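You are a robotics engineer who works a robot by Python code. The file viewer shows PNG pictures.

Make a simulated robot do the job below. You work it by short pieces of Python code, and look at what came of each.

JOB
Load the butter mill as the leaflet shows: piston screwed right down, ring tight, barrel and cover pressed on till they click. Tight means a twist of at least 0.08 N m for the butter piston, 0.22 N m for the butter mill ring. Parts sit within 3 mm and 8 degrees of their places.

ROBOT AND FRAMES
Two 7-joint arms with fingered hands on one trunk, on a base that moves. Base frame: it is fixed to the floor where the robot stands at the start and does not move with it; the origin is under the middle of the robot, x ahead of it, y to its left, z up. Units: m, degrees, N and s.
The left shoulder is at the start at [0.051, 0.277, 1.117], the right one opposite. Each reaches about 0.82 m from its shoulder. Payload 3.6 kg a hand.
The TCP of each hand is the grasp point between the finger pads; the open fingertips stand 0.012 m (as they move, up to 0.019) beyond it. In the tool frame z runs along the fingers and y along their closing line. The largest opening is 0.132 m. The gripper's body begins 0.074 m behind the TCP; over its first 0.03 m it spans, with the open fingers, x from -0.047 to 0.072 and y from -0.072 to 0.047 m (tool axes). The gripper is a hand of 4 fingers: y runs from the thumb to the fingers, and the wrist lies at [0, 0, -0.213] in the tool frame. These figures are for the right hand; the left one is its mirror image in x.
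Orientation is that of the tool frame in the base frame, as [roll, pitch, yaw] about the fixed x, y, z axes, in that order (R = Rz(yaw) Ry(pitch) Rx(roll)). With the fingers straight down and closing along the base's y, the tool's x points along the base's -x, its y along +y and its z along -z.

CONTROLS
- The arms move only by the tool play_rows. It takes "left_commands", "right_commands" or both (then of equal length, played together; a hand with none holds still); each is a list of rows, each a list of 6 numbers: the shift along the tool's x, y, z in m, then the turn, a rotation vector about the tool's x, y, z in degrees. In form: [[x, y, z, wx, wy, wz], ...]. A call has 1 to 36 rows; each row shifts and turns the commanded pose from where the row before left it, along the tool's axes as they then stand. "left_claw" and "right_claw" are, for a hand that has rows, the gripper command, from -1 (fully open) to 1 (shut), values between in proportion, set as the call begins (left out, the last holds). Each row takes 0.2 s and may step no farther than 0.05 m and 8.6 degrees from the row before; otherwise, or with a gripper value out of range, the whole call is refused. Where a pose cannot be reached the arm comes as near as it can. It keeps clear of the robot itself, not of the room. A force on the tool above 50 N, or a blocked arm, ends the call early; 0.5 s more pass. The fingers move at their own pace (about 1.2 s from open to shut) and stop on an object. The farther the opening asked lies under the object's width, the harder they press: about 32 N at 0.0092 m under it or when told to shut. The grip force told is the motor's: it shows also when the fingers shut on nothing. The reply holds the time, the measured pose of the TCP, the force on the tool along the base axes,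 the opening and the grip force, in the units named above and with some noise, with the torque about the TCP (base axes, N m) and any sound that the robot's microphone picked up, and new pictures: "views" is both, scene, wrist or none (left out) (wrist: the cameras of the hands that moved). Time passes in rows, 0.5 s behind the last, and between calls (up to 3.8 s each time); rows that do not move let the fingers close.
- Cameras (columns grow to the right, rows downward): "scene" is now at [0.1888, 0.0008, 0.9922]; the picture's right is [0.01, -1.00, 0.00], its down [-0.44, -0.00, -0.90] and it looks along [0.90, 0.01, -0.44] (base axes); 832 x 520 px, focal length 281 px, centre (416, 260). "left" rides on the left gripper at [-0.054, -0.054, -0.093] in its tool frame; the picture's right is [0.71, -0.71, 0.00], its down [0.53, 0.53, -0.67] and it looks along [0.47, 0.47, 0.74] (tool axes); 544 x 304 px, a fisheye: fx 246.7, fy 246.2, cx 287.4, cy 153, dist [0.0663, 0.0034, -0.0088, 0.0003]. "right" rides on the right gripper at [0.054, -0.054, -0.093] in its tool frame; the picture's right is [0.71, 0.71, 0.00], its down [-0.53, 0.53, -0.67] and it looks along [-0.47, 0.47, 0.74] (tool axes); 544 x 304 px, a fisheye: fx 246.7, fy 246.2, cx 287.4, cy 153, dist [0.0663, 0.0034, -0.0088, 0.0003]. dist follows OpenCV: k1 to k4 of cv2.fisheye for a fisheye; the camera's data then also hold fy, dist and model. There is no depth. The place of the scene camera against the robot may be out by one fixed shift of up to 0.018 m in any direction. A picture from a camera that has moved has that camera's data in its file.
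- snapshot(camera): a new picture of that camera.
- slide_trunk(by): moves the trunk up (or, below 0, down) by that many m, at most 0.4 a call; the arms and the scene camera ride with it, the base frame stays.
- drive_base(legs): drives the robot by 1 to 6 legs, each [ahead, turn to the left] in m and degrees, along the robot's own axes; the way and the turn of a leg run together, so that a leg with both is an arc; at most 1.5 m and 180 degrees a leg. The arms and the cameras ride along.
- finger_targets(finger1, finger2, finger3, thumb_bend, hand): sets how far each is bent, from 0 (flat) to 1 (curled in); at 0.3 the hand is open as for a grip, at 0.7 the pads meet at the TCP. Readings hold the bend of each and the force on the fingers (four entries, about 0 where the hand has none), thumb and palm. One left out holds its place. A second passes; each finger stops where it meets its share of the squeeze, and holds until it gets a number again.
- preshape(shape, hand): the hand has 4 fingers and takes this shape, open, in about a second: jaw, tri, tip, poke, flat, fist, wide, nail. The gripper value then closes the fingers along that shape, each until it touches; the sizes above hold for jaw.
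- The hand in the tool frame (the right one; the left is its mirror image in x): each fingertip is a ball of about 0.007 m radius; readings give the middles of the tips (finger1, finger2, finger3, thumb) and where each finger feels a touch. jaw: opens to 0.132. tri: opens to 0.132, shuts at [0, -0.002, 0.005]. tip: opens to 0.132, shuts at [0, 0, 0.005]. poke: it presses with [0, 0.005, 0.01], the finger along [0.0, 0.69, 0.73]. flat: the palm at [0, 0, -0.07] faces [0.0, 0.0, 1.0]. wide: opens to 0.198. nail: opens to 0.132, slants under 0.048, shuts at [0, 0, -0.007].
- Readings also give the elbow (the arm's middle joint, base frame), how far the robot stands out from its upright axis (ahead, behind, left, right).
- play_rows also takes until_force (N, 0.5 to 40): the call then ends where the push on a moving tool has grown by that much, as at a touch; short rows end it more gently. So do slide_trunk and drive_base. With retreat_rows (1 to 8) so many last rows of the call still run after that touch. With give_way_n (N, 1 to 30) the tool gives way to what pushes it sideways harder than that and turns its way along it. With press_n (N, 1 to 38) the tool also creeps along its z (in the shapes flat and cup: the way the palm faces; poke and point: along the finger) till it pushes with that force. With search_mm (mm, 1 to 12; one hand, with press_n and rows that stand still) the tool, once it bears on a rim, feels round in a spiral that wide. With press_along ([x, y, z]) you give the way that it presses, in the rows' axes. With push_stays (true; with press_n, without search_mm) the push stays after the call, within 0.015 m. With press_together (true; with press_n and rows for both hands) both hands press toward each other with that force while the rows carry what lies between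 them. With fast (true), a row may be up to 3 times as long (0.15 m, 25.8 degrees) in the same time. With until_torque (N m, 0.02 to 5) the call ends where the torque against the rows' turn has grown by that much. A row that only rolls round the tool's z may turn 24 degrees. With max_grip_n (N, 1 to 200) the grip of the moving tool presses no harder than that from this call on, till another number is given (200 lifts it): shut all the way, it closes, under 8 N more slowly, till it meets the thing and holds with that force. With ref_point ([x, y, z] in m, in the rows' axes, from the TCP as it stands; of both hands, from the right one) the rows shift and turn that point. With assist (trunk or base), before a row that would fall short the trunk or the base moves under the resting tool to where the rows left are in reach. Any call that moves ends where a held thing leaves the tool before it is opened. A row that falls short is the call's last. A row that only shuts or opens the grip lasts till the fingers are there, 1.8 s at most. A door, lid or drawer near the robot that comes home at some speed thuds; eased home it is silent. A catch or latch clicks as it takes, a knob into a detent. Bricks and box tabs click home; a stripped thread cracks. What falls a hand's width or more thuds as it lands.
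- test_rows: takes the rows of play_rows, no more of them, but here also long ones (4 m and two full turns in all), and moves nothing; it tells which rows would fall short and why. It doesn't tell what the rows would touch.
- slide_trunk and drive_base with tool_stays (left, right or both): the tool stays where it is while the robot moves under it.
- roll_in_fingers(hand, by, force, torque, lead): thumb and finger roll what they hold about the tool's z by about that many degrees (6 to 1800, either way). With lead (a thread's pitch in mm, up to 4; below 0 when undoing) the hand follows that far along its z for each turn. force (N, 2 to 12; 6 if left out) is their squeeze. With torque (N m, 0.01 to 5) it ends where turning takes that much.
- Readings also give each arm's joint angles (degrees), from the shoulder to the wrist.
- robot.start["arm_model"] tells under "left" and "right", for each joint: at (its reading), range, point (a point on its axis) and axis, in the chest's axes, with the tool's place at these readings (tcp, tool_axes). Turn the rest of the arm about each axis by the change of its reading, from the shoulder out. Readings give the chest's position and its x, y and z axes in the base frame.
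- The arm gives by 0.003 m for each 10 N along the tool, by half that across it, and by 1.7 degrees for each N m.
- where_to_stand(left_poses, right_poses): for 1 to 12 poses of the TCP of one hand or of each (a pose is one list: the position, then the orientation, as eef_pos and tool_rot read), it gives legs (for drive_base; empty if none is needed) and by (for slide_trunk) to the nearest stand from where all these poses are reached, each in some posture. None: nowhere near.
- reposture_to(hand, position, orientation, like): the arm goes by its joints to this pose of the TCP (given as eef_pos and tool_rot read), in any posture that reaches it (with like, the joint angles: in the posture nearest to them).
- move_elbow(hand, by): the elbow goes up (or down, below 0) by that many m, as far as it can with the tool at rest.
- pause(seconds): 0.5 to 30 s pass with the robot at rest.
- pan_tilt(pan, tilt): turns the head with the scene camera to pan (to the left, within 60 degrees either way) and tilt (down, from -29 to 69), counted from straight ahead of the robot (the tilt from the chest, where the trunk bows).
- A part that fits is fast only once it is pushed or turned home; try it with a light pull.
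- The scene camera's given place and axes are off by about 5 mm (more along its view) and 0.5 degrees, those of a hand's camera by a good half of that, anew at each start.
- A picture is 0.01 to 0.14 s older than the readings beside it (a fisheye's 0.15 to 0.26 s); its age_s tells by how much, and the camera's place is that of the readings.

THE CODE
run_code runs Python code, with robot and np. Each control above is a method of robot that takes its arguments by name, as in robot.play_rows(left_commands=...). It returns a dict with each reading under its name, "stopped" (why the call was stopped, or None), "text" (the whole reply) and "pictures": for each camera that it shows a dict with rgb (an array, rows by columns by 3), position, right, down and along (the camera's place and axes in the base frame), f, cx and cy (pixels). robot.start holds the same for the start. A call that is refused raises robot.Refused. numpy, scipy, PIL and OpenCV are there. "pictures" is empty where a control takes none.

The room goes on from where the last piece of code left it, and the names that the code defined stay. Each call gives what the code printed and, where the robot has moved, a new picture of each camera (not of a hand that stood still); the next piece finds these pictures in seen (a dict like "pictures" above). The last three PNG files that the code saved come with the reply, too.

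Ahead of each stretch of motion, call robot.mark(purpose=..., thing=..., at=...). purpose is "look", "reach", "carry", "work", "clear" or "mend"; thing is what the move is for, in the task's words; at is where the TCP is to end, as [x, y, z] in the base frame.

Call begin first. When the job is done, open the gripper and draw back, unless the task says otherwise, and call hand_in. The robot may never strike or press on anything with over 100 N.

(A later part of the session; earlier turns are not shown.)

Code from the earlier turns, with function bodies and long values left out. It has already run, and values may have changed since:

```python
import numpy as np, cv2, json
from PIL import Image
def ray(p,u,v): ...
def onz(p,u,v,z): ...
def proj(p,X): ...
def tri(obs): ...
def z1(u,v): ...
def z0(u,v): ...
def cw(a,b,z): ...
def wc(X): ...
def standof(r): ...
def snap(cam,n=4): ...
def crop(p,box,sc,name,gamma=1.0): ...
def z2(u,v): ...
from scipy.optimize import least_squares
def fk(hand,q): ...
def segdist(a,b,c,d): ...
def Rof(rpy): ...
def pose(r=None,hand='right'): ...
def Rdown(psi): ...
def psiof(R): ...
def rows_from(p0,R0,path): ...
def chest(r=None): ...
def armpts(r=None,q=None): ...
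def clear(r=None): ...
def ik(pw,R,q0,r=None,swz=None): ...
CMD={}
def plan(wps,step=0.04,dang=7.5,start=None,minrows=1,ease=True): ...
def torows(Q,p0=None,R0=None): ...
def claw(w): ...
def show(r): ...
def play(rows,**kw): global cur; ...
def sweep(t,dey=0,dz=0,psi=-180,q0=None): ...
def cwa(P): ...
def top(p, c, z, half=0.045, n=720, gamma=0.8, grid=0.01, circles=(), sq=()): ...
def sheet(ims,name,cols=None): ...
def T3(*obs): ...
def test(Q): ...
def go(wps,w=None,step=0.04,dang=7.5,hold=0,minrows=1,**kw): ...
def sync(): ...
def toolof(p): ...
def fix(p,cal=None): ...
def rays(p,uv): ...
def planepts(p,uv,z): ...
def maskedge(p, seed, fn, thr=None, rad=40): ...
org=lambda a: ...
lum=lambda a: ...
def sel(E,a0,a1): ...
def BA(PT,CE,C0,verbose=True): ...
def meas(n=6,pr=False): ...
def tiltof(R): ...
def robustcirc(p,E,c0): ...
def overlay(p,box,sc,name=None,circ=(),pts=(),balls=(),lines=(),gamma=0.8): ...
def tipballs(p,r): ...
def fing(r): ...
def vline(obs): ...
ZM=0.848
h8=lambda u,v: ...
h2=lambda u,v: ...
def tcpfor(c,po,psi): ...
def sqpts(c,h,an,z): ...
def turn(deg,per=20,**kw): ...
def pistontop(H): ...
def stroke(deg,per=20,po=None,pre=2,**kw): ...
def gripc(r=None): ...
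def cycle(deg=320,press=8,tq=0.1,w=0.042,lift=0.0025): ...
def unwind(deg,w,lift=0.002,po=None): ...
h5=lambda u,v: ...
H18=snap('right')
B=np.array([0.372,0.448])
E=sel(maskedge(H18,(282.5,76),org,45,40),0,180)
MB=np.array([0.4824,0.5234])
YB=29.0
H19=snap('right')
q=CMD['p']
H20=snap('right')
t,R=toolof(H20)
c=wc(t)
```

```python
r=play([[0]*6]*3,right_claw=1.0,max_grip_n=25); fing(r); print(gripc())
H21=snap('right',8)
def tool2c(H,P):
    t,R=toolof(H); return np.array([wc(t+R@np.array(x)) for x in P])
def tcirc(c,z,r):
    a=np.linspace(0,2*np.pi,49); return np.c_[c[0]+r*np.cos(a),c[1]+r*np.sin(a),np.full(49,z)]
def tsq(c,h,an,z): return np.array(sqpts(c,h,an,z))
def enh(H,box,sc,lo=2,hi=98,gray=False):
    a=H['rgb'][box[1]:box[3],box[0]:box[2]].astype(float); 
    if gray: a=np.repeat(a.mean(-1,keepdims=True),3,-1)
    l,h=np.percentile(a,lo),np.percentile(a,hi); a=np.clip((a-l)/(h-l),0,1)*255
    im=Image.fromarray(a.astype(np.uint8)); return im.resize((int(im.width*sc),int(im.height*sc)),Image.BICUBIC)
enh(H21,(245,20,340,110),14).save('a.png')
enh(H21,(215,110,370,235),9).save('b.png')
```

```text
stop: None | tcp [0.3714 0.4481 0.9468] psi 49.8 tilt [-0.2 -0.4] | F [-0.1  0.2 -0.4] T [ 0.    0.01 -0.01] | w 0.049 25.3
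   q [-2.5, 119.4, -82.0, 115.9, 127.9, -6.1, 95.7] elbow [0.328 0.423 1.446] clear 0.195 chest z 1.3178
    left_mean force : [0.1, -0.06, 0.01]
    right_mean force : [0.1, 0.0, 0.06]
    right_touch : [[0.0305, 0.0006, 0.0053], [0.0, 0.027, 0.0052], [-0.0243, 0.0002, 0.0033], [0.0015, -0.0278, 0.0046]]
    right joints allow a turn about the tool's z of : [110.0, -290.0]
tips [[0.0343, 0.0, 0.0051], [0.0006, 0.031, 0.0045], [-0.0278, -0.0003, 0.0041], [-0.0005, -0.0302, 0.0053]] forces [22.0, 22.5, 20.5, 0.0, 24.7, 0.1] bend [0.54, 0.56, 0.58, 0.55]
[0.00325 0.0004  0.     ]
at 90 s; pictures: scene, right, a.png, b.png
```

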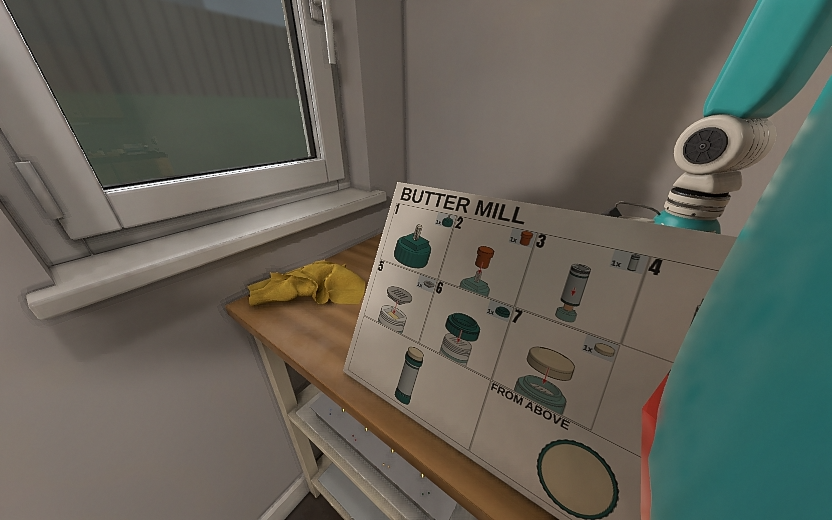

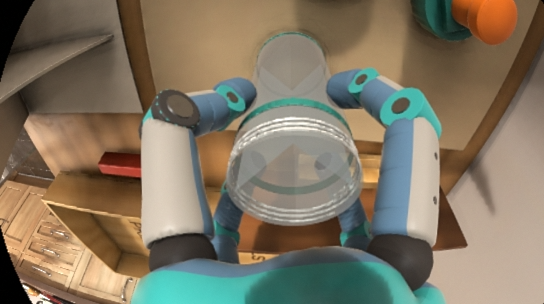

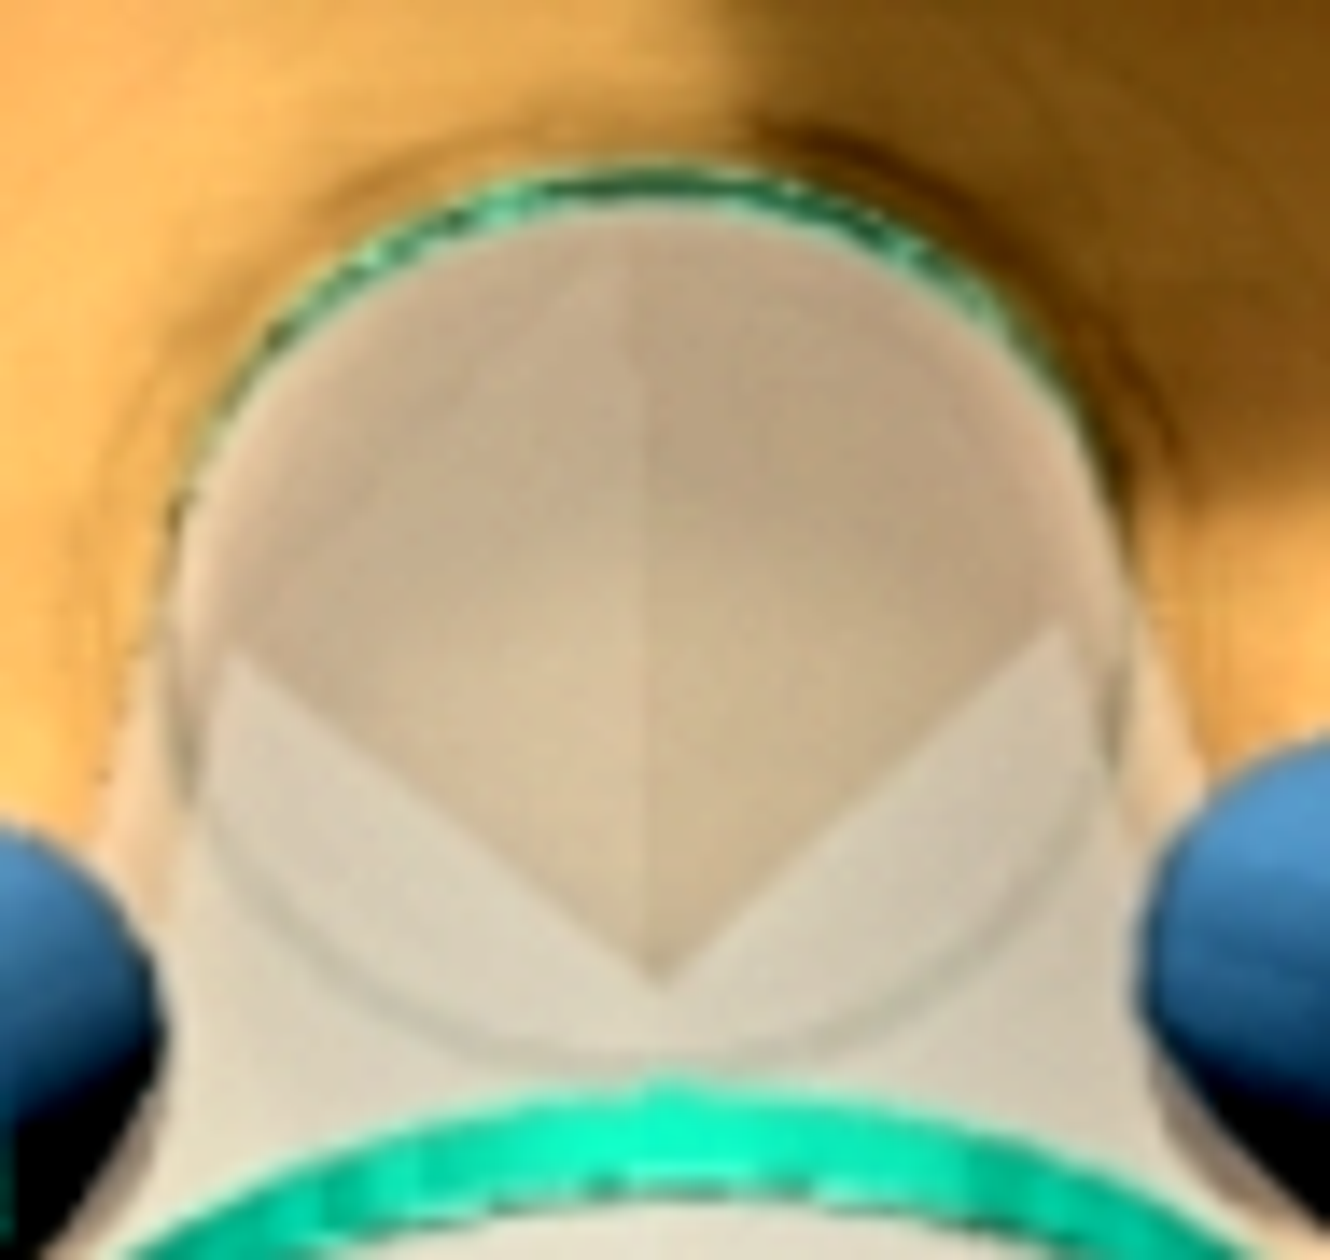

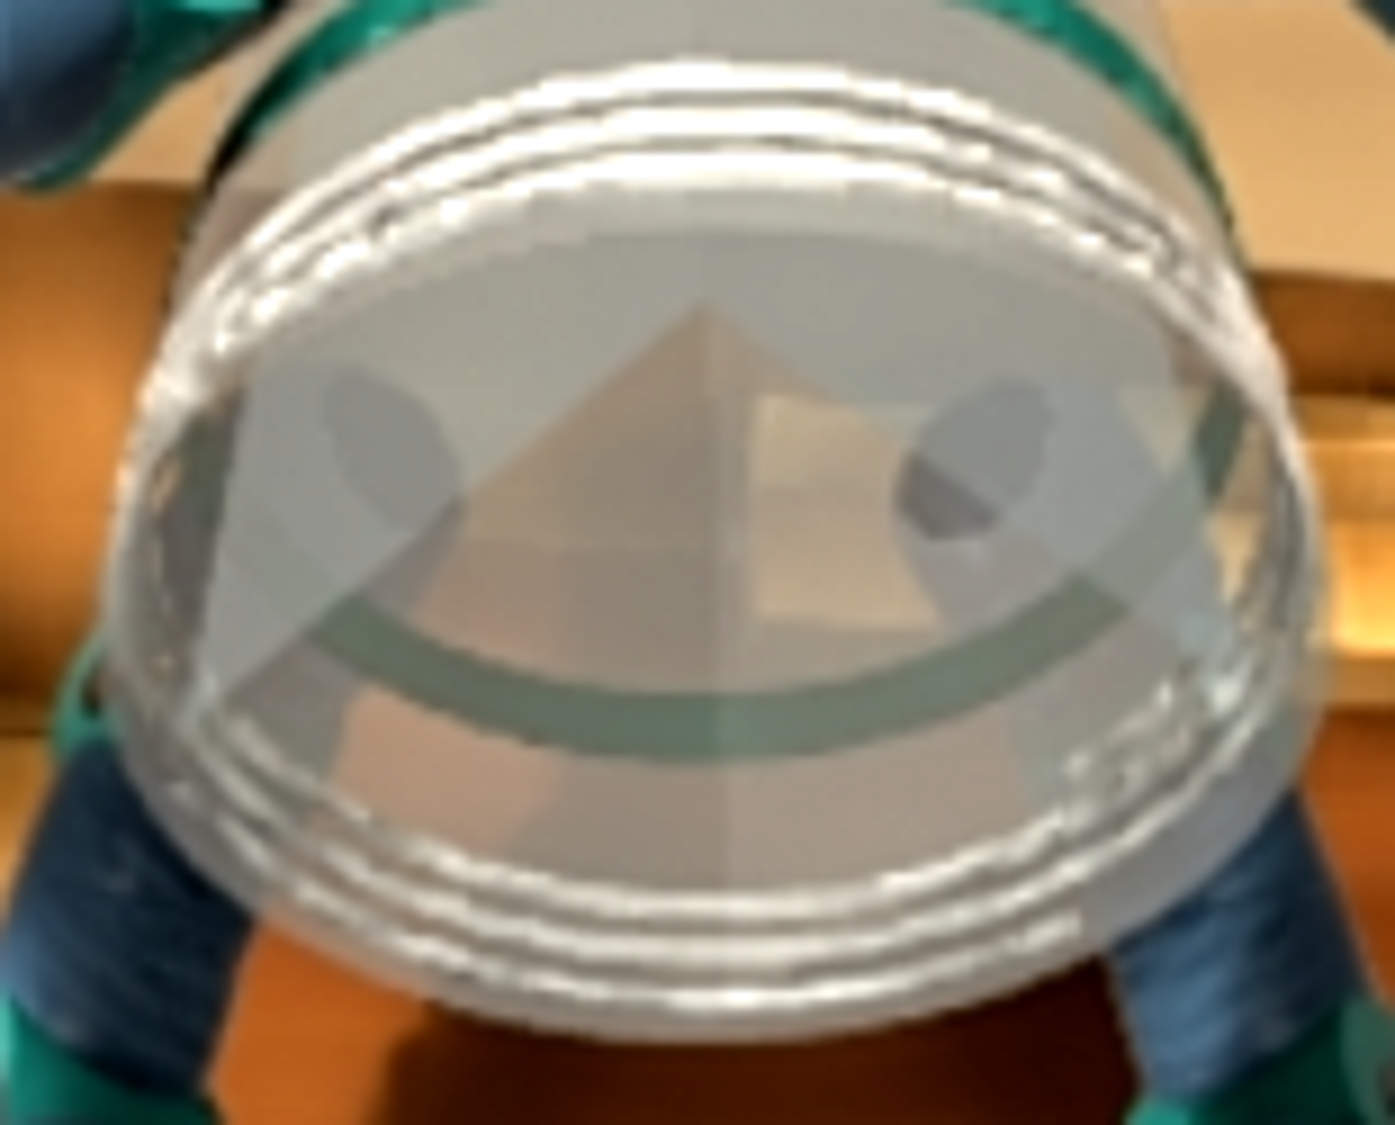

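```python
def intool(H,uv,zt):
    t,R=toolof(H); f=fix(H); d=rays(f,np.atleast_2d(uv))@R; o=R.T@(f['position']-t); return o+d*((zt-o[2])/d[:,2])[:,None]
uv=np.array([(245+u/14,20+v/14) for u,v in ((232,652),(660,988),(1058,628),(622,228))])
for zt in (0.097,0.0995,0.102):
    X=intool(H21,uv,zt); c=(X[0]+X[2])/2; dg=X[2]-X[0]; d2=X[1]-c
    print(zt,c.round(4),'side',(np.hypot(*dg[:2])/2**.5).round(4),'ang',(np.degrees(np.arctan2(dg[1],dg[0]))-45).round(1),(np.degrees(np.arctan2(d2[1],d2[0]))-135).round(1),np.hypot(*d2[:2]).round(4),(np.degrees(np.arctan2(*(X[1]-X[3])[1::-1]))-135).round(1))
E=np.array([(215+u/9,110+v/9) for u,v in ((103,650),(130,770),(250,905),(450,1000),(720,1046),(1000,1003),(1200,890),(1300,770),(1332,640),(720,228),(480,265),(960,252))])
for zt in (-0.030,-0.028,-0.026):
    X=intool(H21,E,zt); s=least_squares(lambda x:np.hypot(X[:,0]-x[0],X[:,1]-x[1])-x[2],[0,0,.027]); print(zt,s.x.round(4),s.fun.std().round(5),intool(H21,[(215+705/9,110+297/9)],zt).round(4))
crop(H21,(400,0,530,60),10,'a.png',0.7)
```

```text
0.097 [0.0031 0.0003 0.097 ] side 0.0338 ang -1.6 -2.4 0.0232 -2.8
0.0995 [0.0024 0.001  0.0995] side 0.0342 ang -1.6 -2.4 0.0235 -2.8
0.102 [0.0018 0.0017 0.102 ] side 0.0347 ang -1.6 -2.4 0.0238 -2.8
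-0.03 [0.0024 0.0008 0.0277] 0.00033 [[ 0.0189 -0.0174 -0.03  ]]
-0.028 [0.0007 0.0026 0.0286] 0.00034 [[ 0.0178 -0.0162 -0.028 ]]
-0.026 [-0.0009  0.0044  0.0295] 0.00035 [[ 0.0166 -0.015  -0.026 ]]
at 90 s; pictures: a.png
```

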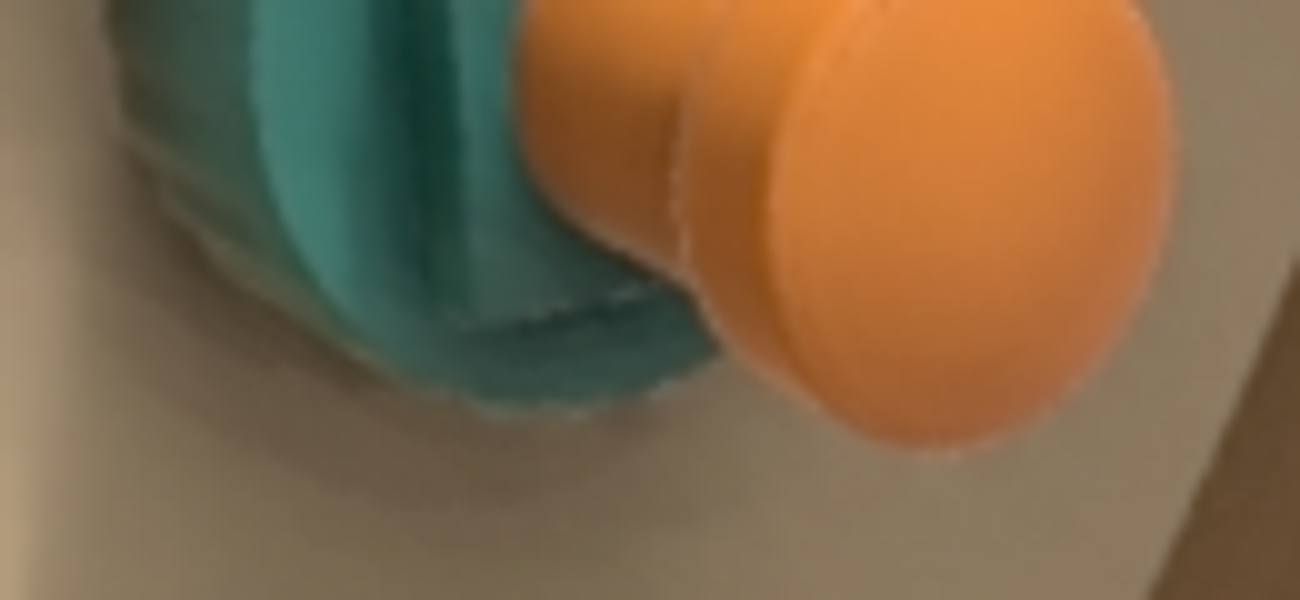

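```python
BO=np.array([0.0026,0.0008,0]); ps=-333
tg=np.r_[tcpfor(MB,BO,ps),1.022]
robot.mark(purpose="carry",thing="barrel",at=cw(*tg))
off=np.array([0.001,0.0005,0.002])
r=go([(0.378,0.452,1.0,-312),(0.425,0.485,1.034,-324),tuple(tg+off)+(ps,)],step=0.03,hold=2); fing(r)
H22=snap('right',8); print(meas(1)[0].round(4),tg.round(4))
L=[tool2c(H22,tsq(BO,.0171,-2,.099))]
overlay(H22,(245,5,340,100),14,'a.png',circ=[(*MB,0.912,.016),(*MB,0.871,.029)],lines=L+[sqpts(MB,.0166,YB,.879)],gamma=1.0)
enh(H22,(245,5,340,100),14).save('b.png')
```

```text
stop: None | tcp [0.4808 0.5224 1.0209] psi 26.6 tilt [-0.3 -0.1] | F [ 0.1  0.1 -1.5] T [ 0.   -0.01 -0.03] | w 0.0493 24.9
   q [12.5, 121.2, -81.1, 92.2, 145.6, -36.0, 101.5] elbow [0.324 0.418 1.455] clear 0.24 chest z 1.3178
    left_mean force : [-0.22, 0.0, -0.12]
    right_mean force : [0.18, -0.09, -1.28]
    right_touch : [[0.0299, -0.0004, 0.0054], [0.0, 0.0269, 0.0045], [-0.0241, 0.001, 0.0037], [0.0014, -0.0272, 0.0044]]
    right joints allow a turn about the tool's z of : [80.0, -280.0]
tips [[0.0343, 0.0, 0.0051], [0.0006, 0.031, 0.0045], [-0.0278, -0.0003, 0.0041], [-0.0005, -0.0302, 0.0053]] forces [22.4, 22.3, 20.6, 0.0, 24.4, 0.0] bend [0.54, 0.56, 0.58, 0.55]
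[0.4797 0.5212 1.0212] [0.4797 0.5229 1.022 ]
at 93 s; pictures: scene, right, a.png, b.png
```

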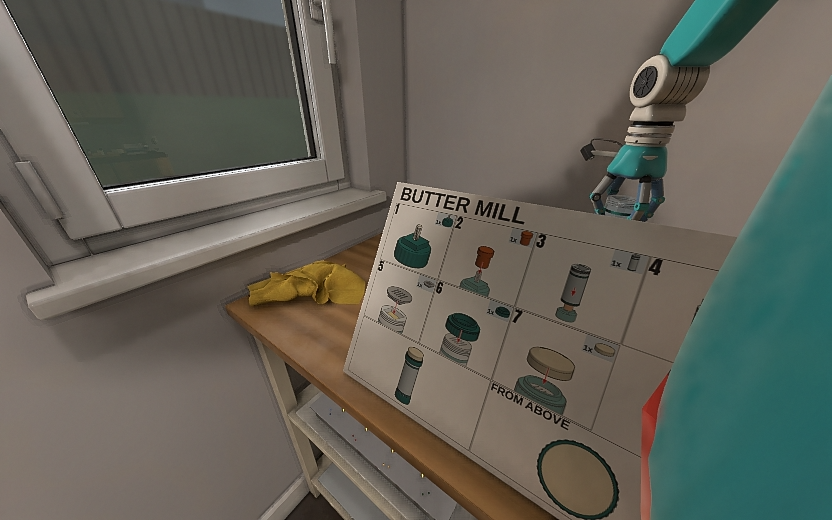

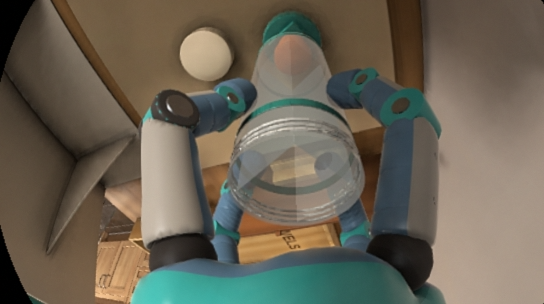

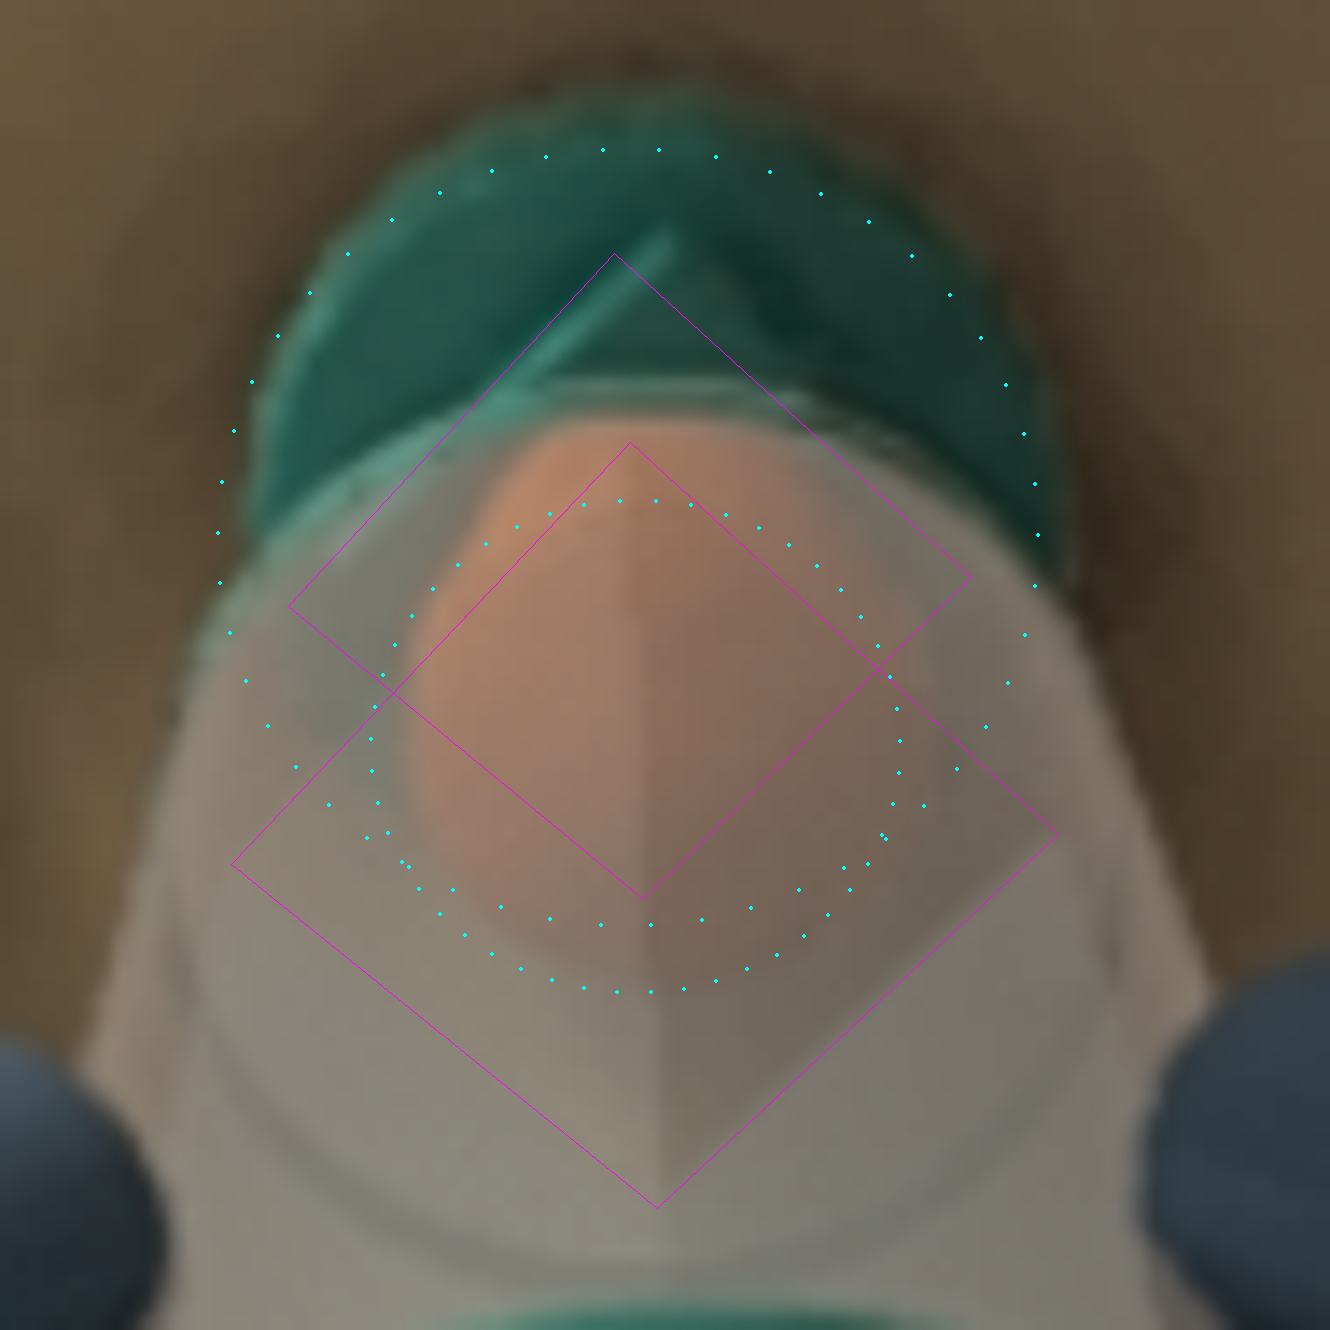

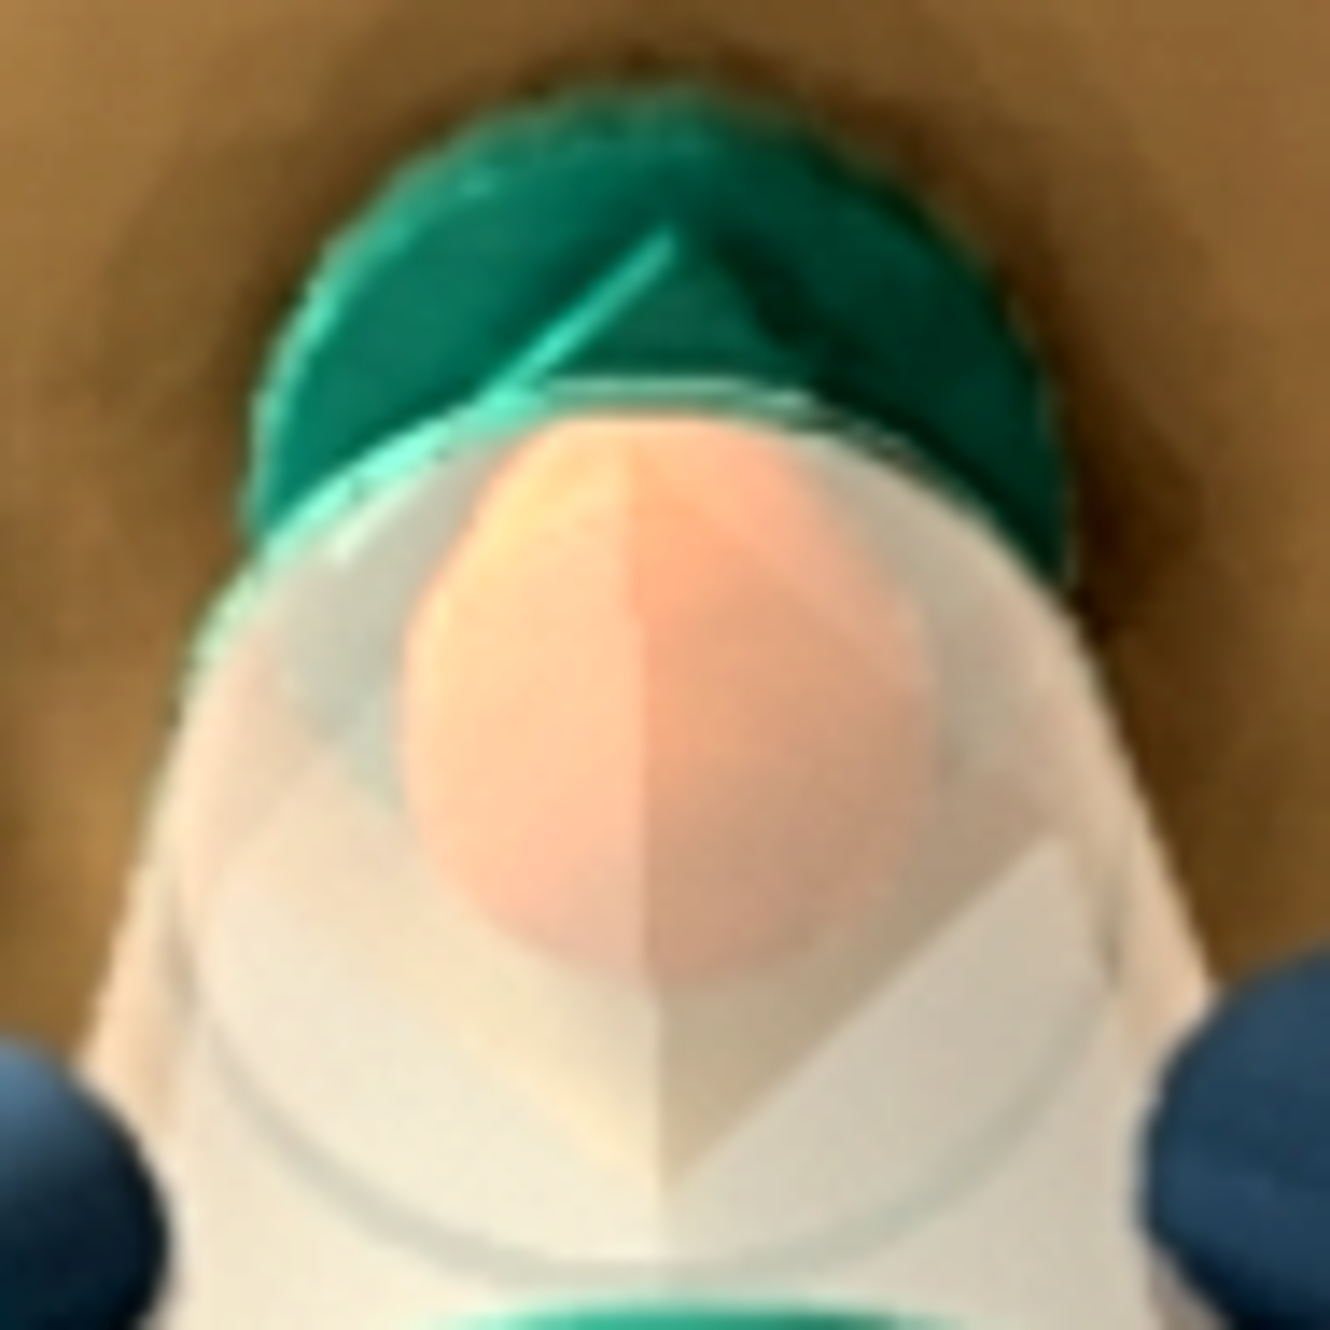

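```python
def topenh(H,c,z,half=0.034,n=520,sq=(),circles=(),ch=1):
    f=dict(fix(H)); a=H['rgb'].astype(float)
    uv=proj(f,cwa([(c[0],c[1],z)]))[0].astype(int); w=a[max(uv[1]-25,0):uv[1]+25,max(uv[0]-25,0):uv[0]+25,ch]
    l,h=np.percentile(w,1),np.percentile(w,85); g=np.clip((a[...,ch]-l)/(h-l),0,1)*255
    f['rgb']=np.repeat(g[...,None],3,-1).astype(np.uint8)
    return top(f,c,z,half,n,gamma=0.9,sq=sq,circles=circles)
ims=[topenh(H,MB,0.879,sq=[(*MB,.0195,27)]) for H in (H18,H19,H20,H21,H22)]
sheet(ims,'a.png',3)
```

```text
at 93 s; pictures: a.png
```

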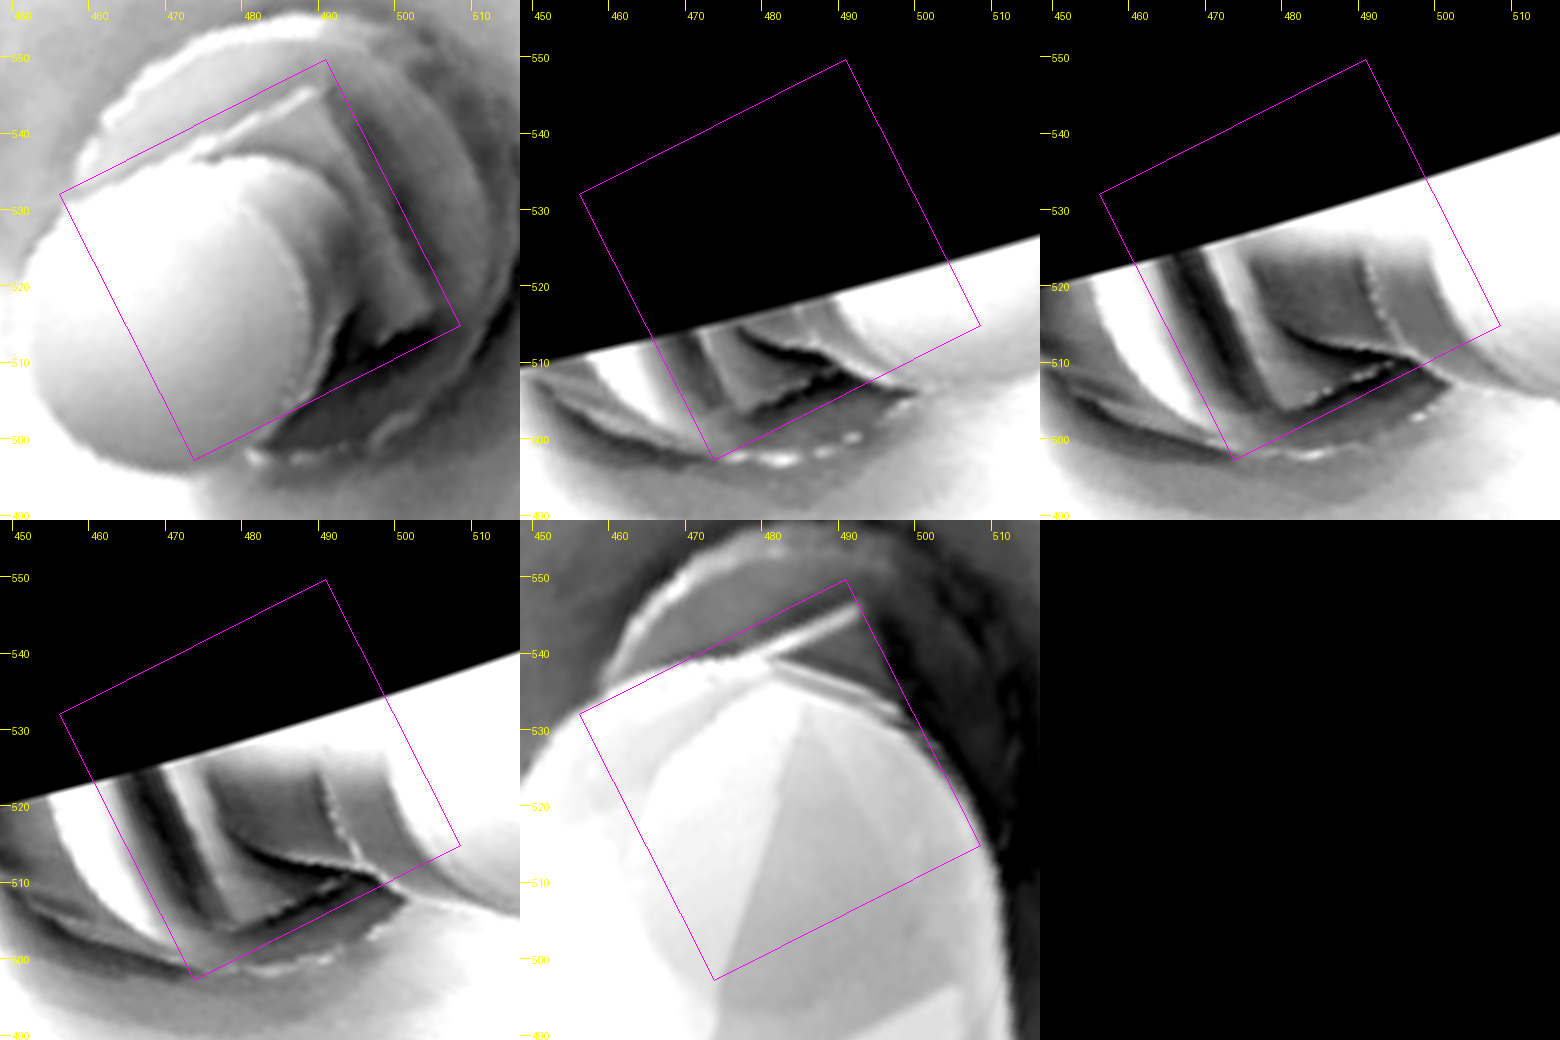

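```python
Ha=snap('right',4)
q=robot.pause(seconds=2); cur=q
Hb=snap('right',4)
d=np.abs(Ha['rgb'].astype(float)-Hb['rgb']).mean(-1)
print(d[10:45,260:325].mean(),d[10:45,100:160].mean())
sheet([enh(H,(255,5,330,80),7) for H in (H22,Ha,Hb)],'a.png')
print(meas(1)[0].round(4),psiof(meas(1)[1]))
```

```text
2.0303296703296705 2.7430158730158727
[0.4796 0.5212 1.0213] 26.653967836743675
at 95 s; pictures: scene, a.png
```

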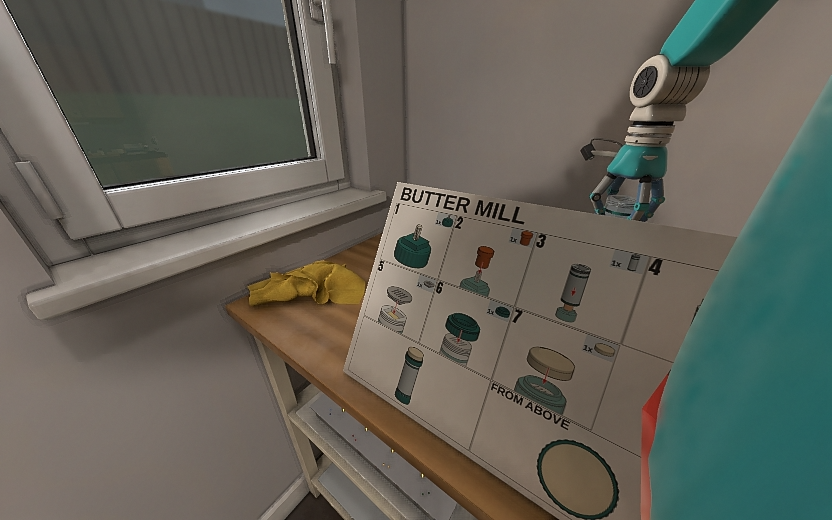

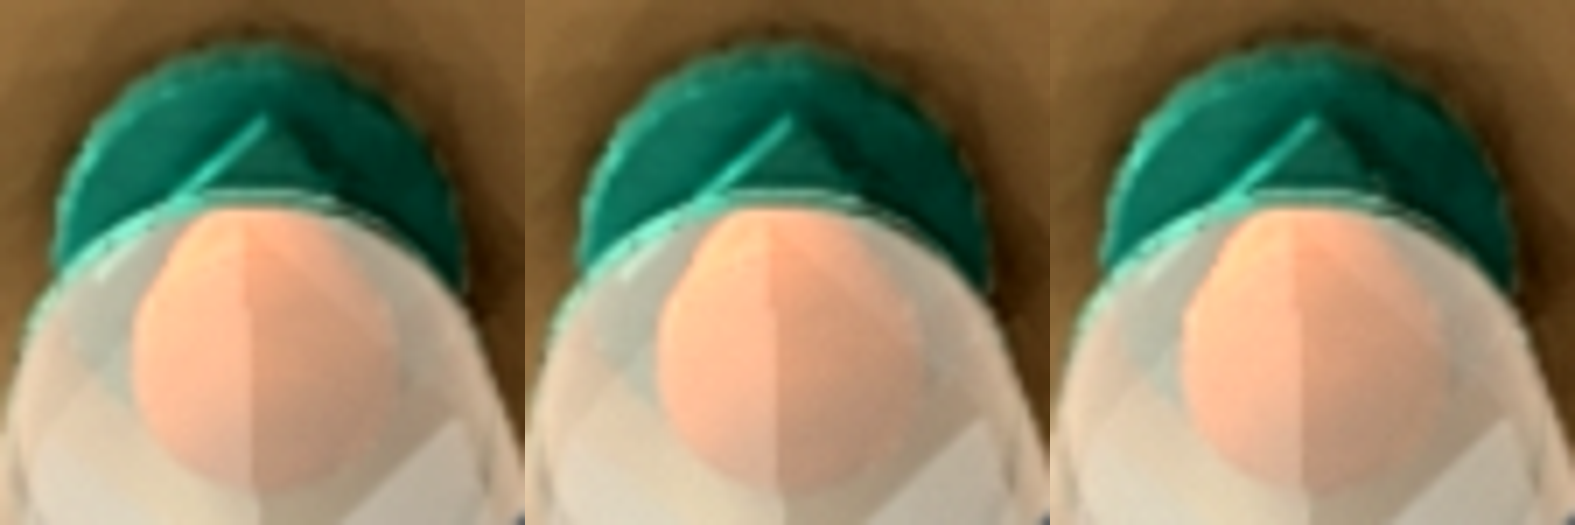

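```python
pc=wc(onz(fix(H22),245+669/14,5+739/14,0.912)); ref=proj(fix(H22),cwa([(*MB,0.912)]))[0]; print((ref-[245,5])*14)
pc=wc(onz(fix(H22),ref[0]+33/14,ref[1]-7/14,0.912))
bb=tool2c(H22,[BO+[0,0,.099]])[0]; dl=pc[:2]-bb[:2]; print(pc.round(4),bb.round(4),dl.round(4))
q=CMD['p'].copy()
nps=q[3]-2.7
sh=tcpfor([0,0],BO,nps)-tcpfor([0,0],BO,q[3])
robot.mark(purpose="carry",thing="barrel",at=cw(q[0]+dl[0],q[1]+dl[1],0.985))
Q=np.array([[q[0]+dl[0]+sh[0],q[1]+dl[1]+sh[1],q[2]-0.002,nps]]*2)
r=play(torows(Q)+[[0]*6]); CMD['p']=Q[-1]
H23=snap('right',4)
L=[tool2c(H23,tsq(BO,.0171,-2,.099))]; bb=tool2c(H23,[BO+[0,0,.099]])[0]; print(bb.round(4))
overlay(H23,(245,5,340,100),14,'a.png',circ=[(*bb[:2],0.912,.016),(*bb[:2],0.871,.029)],lines=L+[sqpts(bb[:2],.0166,26,.879)],gamma=1.0)
```

```text
[635.84303349 754.07953734]
[0.4844 0.5232 0.912 ] [0.4822 0.5215 0.9222] [0.0022 0.0017]
stop: None | tcp [0.4822 0.5237 1.0202] psi 24.1 tilt [-0.2 -0.2] | F [ 0.2 -0.4 -0.9] T [0.   0.01 0.02] | w 0.0493 25.6
   q [12.1, 120.6, -80.5, 91.3, 145.4, -36.4, 104.2] elbow [0.323 0.419 1.453] clear 0.24 chest z 1.3178
    left_mean force : [0.26, -0.07, 0.34]
    right_mean force : [0.08, -0.21, -1.78]
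    right_touch : [[0.0309, 0.001, 0.0054], [0.0011, 0.0272, 0.0053], [-0.0249, 0.0007, 0.0046], [0.0017, -0.0264, 0.0051]]
    right joints allow a turn about the tool's z of : [70.0, -280.0]
[0.4837 0.5239 0.9198]
at 96 s; pictures: scene, a.png
```

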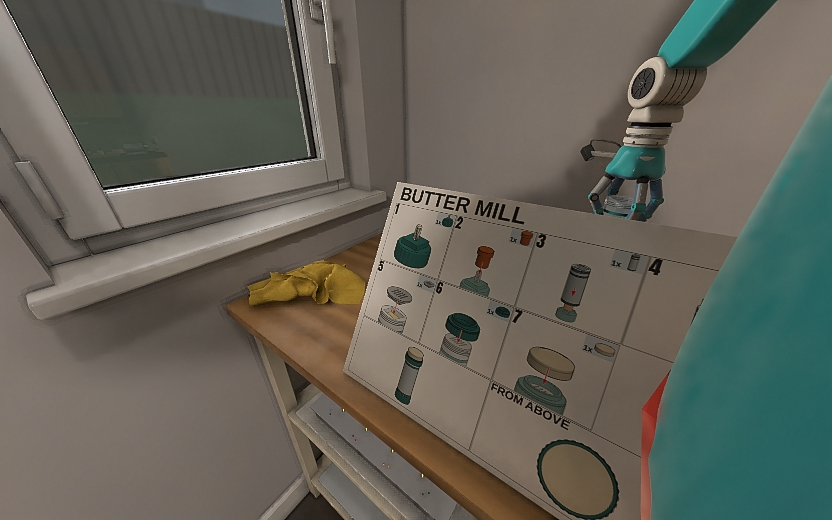

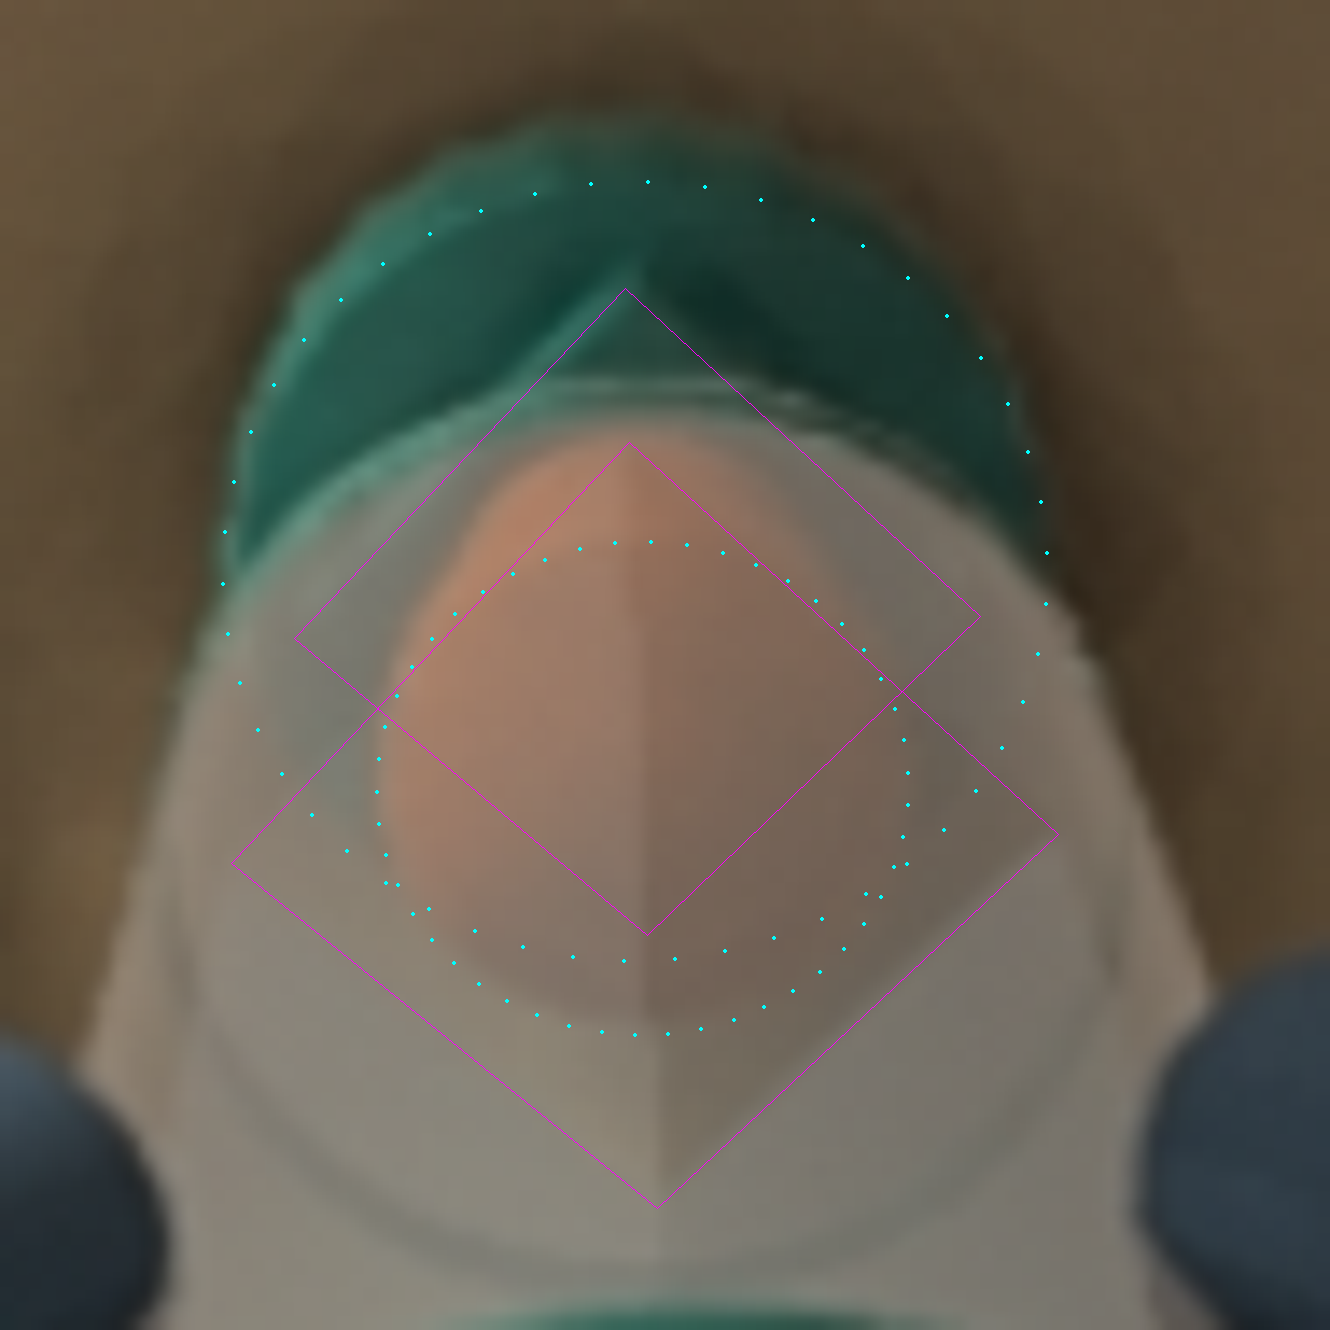

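```python
q=CMD['p'].copy(); q[0]+=0.0002; q[1]+=0.0004; q[3]-=0.7
Q=np.array([[q[0],q[1],q[2]-0.004*k,q[3]] for k in range(1,16)])
robot.mark(purpose="carry",thing="barrel",at=cw(q[0],q[1],0.972))
r=play(torows(Q),until_force=4); sync(); fing(r)
H24=snap('right',4)
L=[tool2c(H24,tsq(BO,.0171,-2,.099))]; bb=tool2c(H24,[BO+[0,0,.099]])[0]; print(bb.round(4))
overlay(H24,(245,15,340,110),14,'a.png',circ=[(*bb[:2],0.871,.029)],lines=L,gamma=1.0)
```

```text
stop: stopped in row 13 (right hand): the force on the tool changed by as much as was asked; the commanded pose now lies on the row's line, as far along as the tool got | tcp [0.4815 0.5237 0.9759] psi 23.6 tilt [-0.3 -0.3] | F [-0.5 -0.2 -1.2] T [ 0.01  0.01 -0.01] | w 0.0497 24.7
   q [10.9, 114.2, -80.7, 88.2, 143.5, -32.9, 105.9] elbow [0.341 0.426 1.422] clear 0.234 chest z 1.3178
    right_touch : [[0.0298, 0.0005, 0.0042], [0.0002, 0.027, 0.0055], [-0.024, 0.0, 0.0043], [0.001, -0.027, 0.0045]]
    right joints allow a turn about the tool's z of : [60.0, -280.0]
    stopped in row 13 (right hand) : the force on the tool changed by as much as was asked; the commanded pose now lies on the row's line, as far along as the tool got
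tips [[0.0343, 0.0, 0.0051], [0.0006, 0.031, 0.0045], [-0.0278, -0.0003, 0.0041], [-0.0005, -0.0302, 0.0053]] forces [24.4, 23.5, 20.3, 0.0, 25.4, 0.1] bend [0.54, 0.56, 0.58, 0.55]
[0.4841 0.5254 0.8778]
at 99 s; pictures: scene, right, a.png
```

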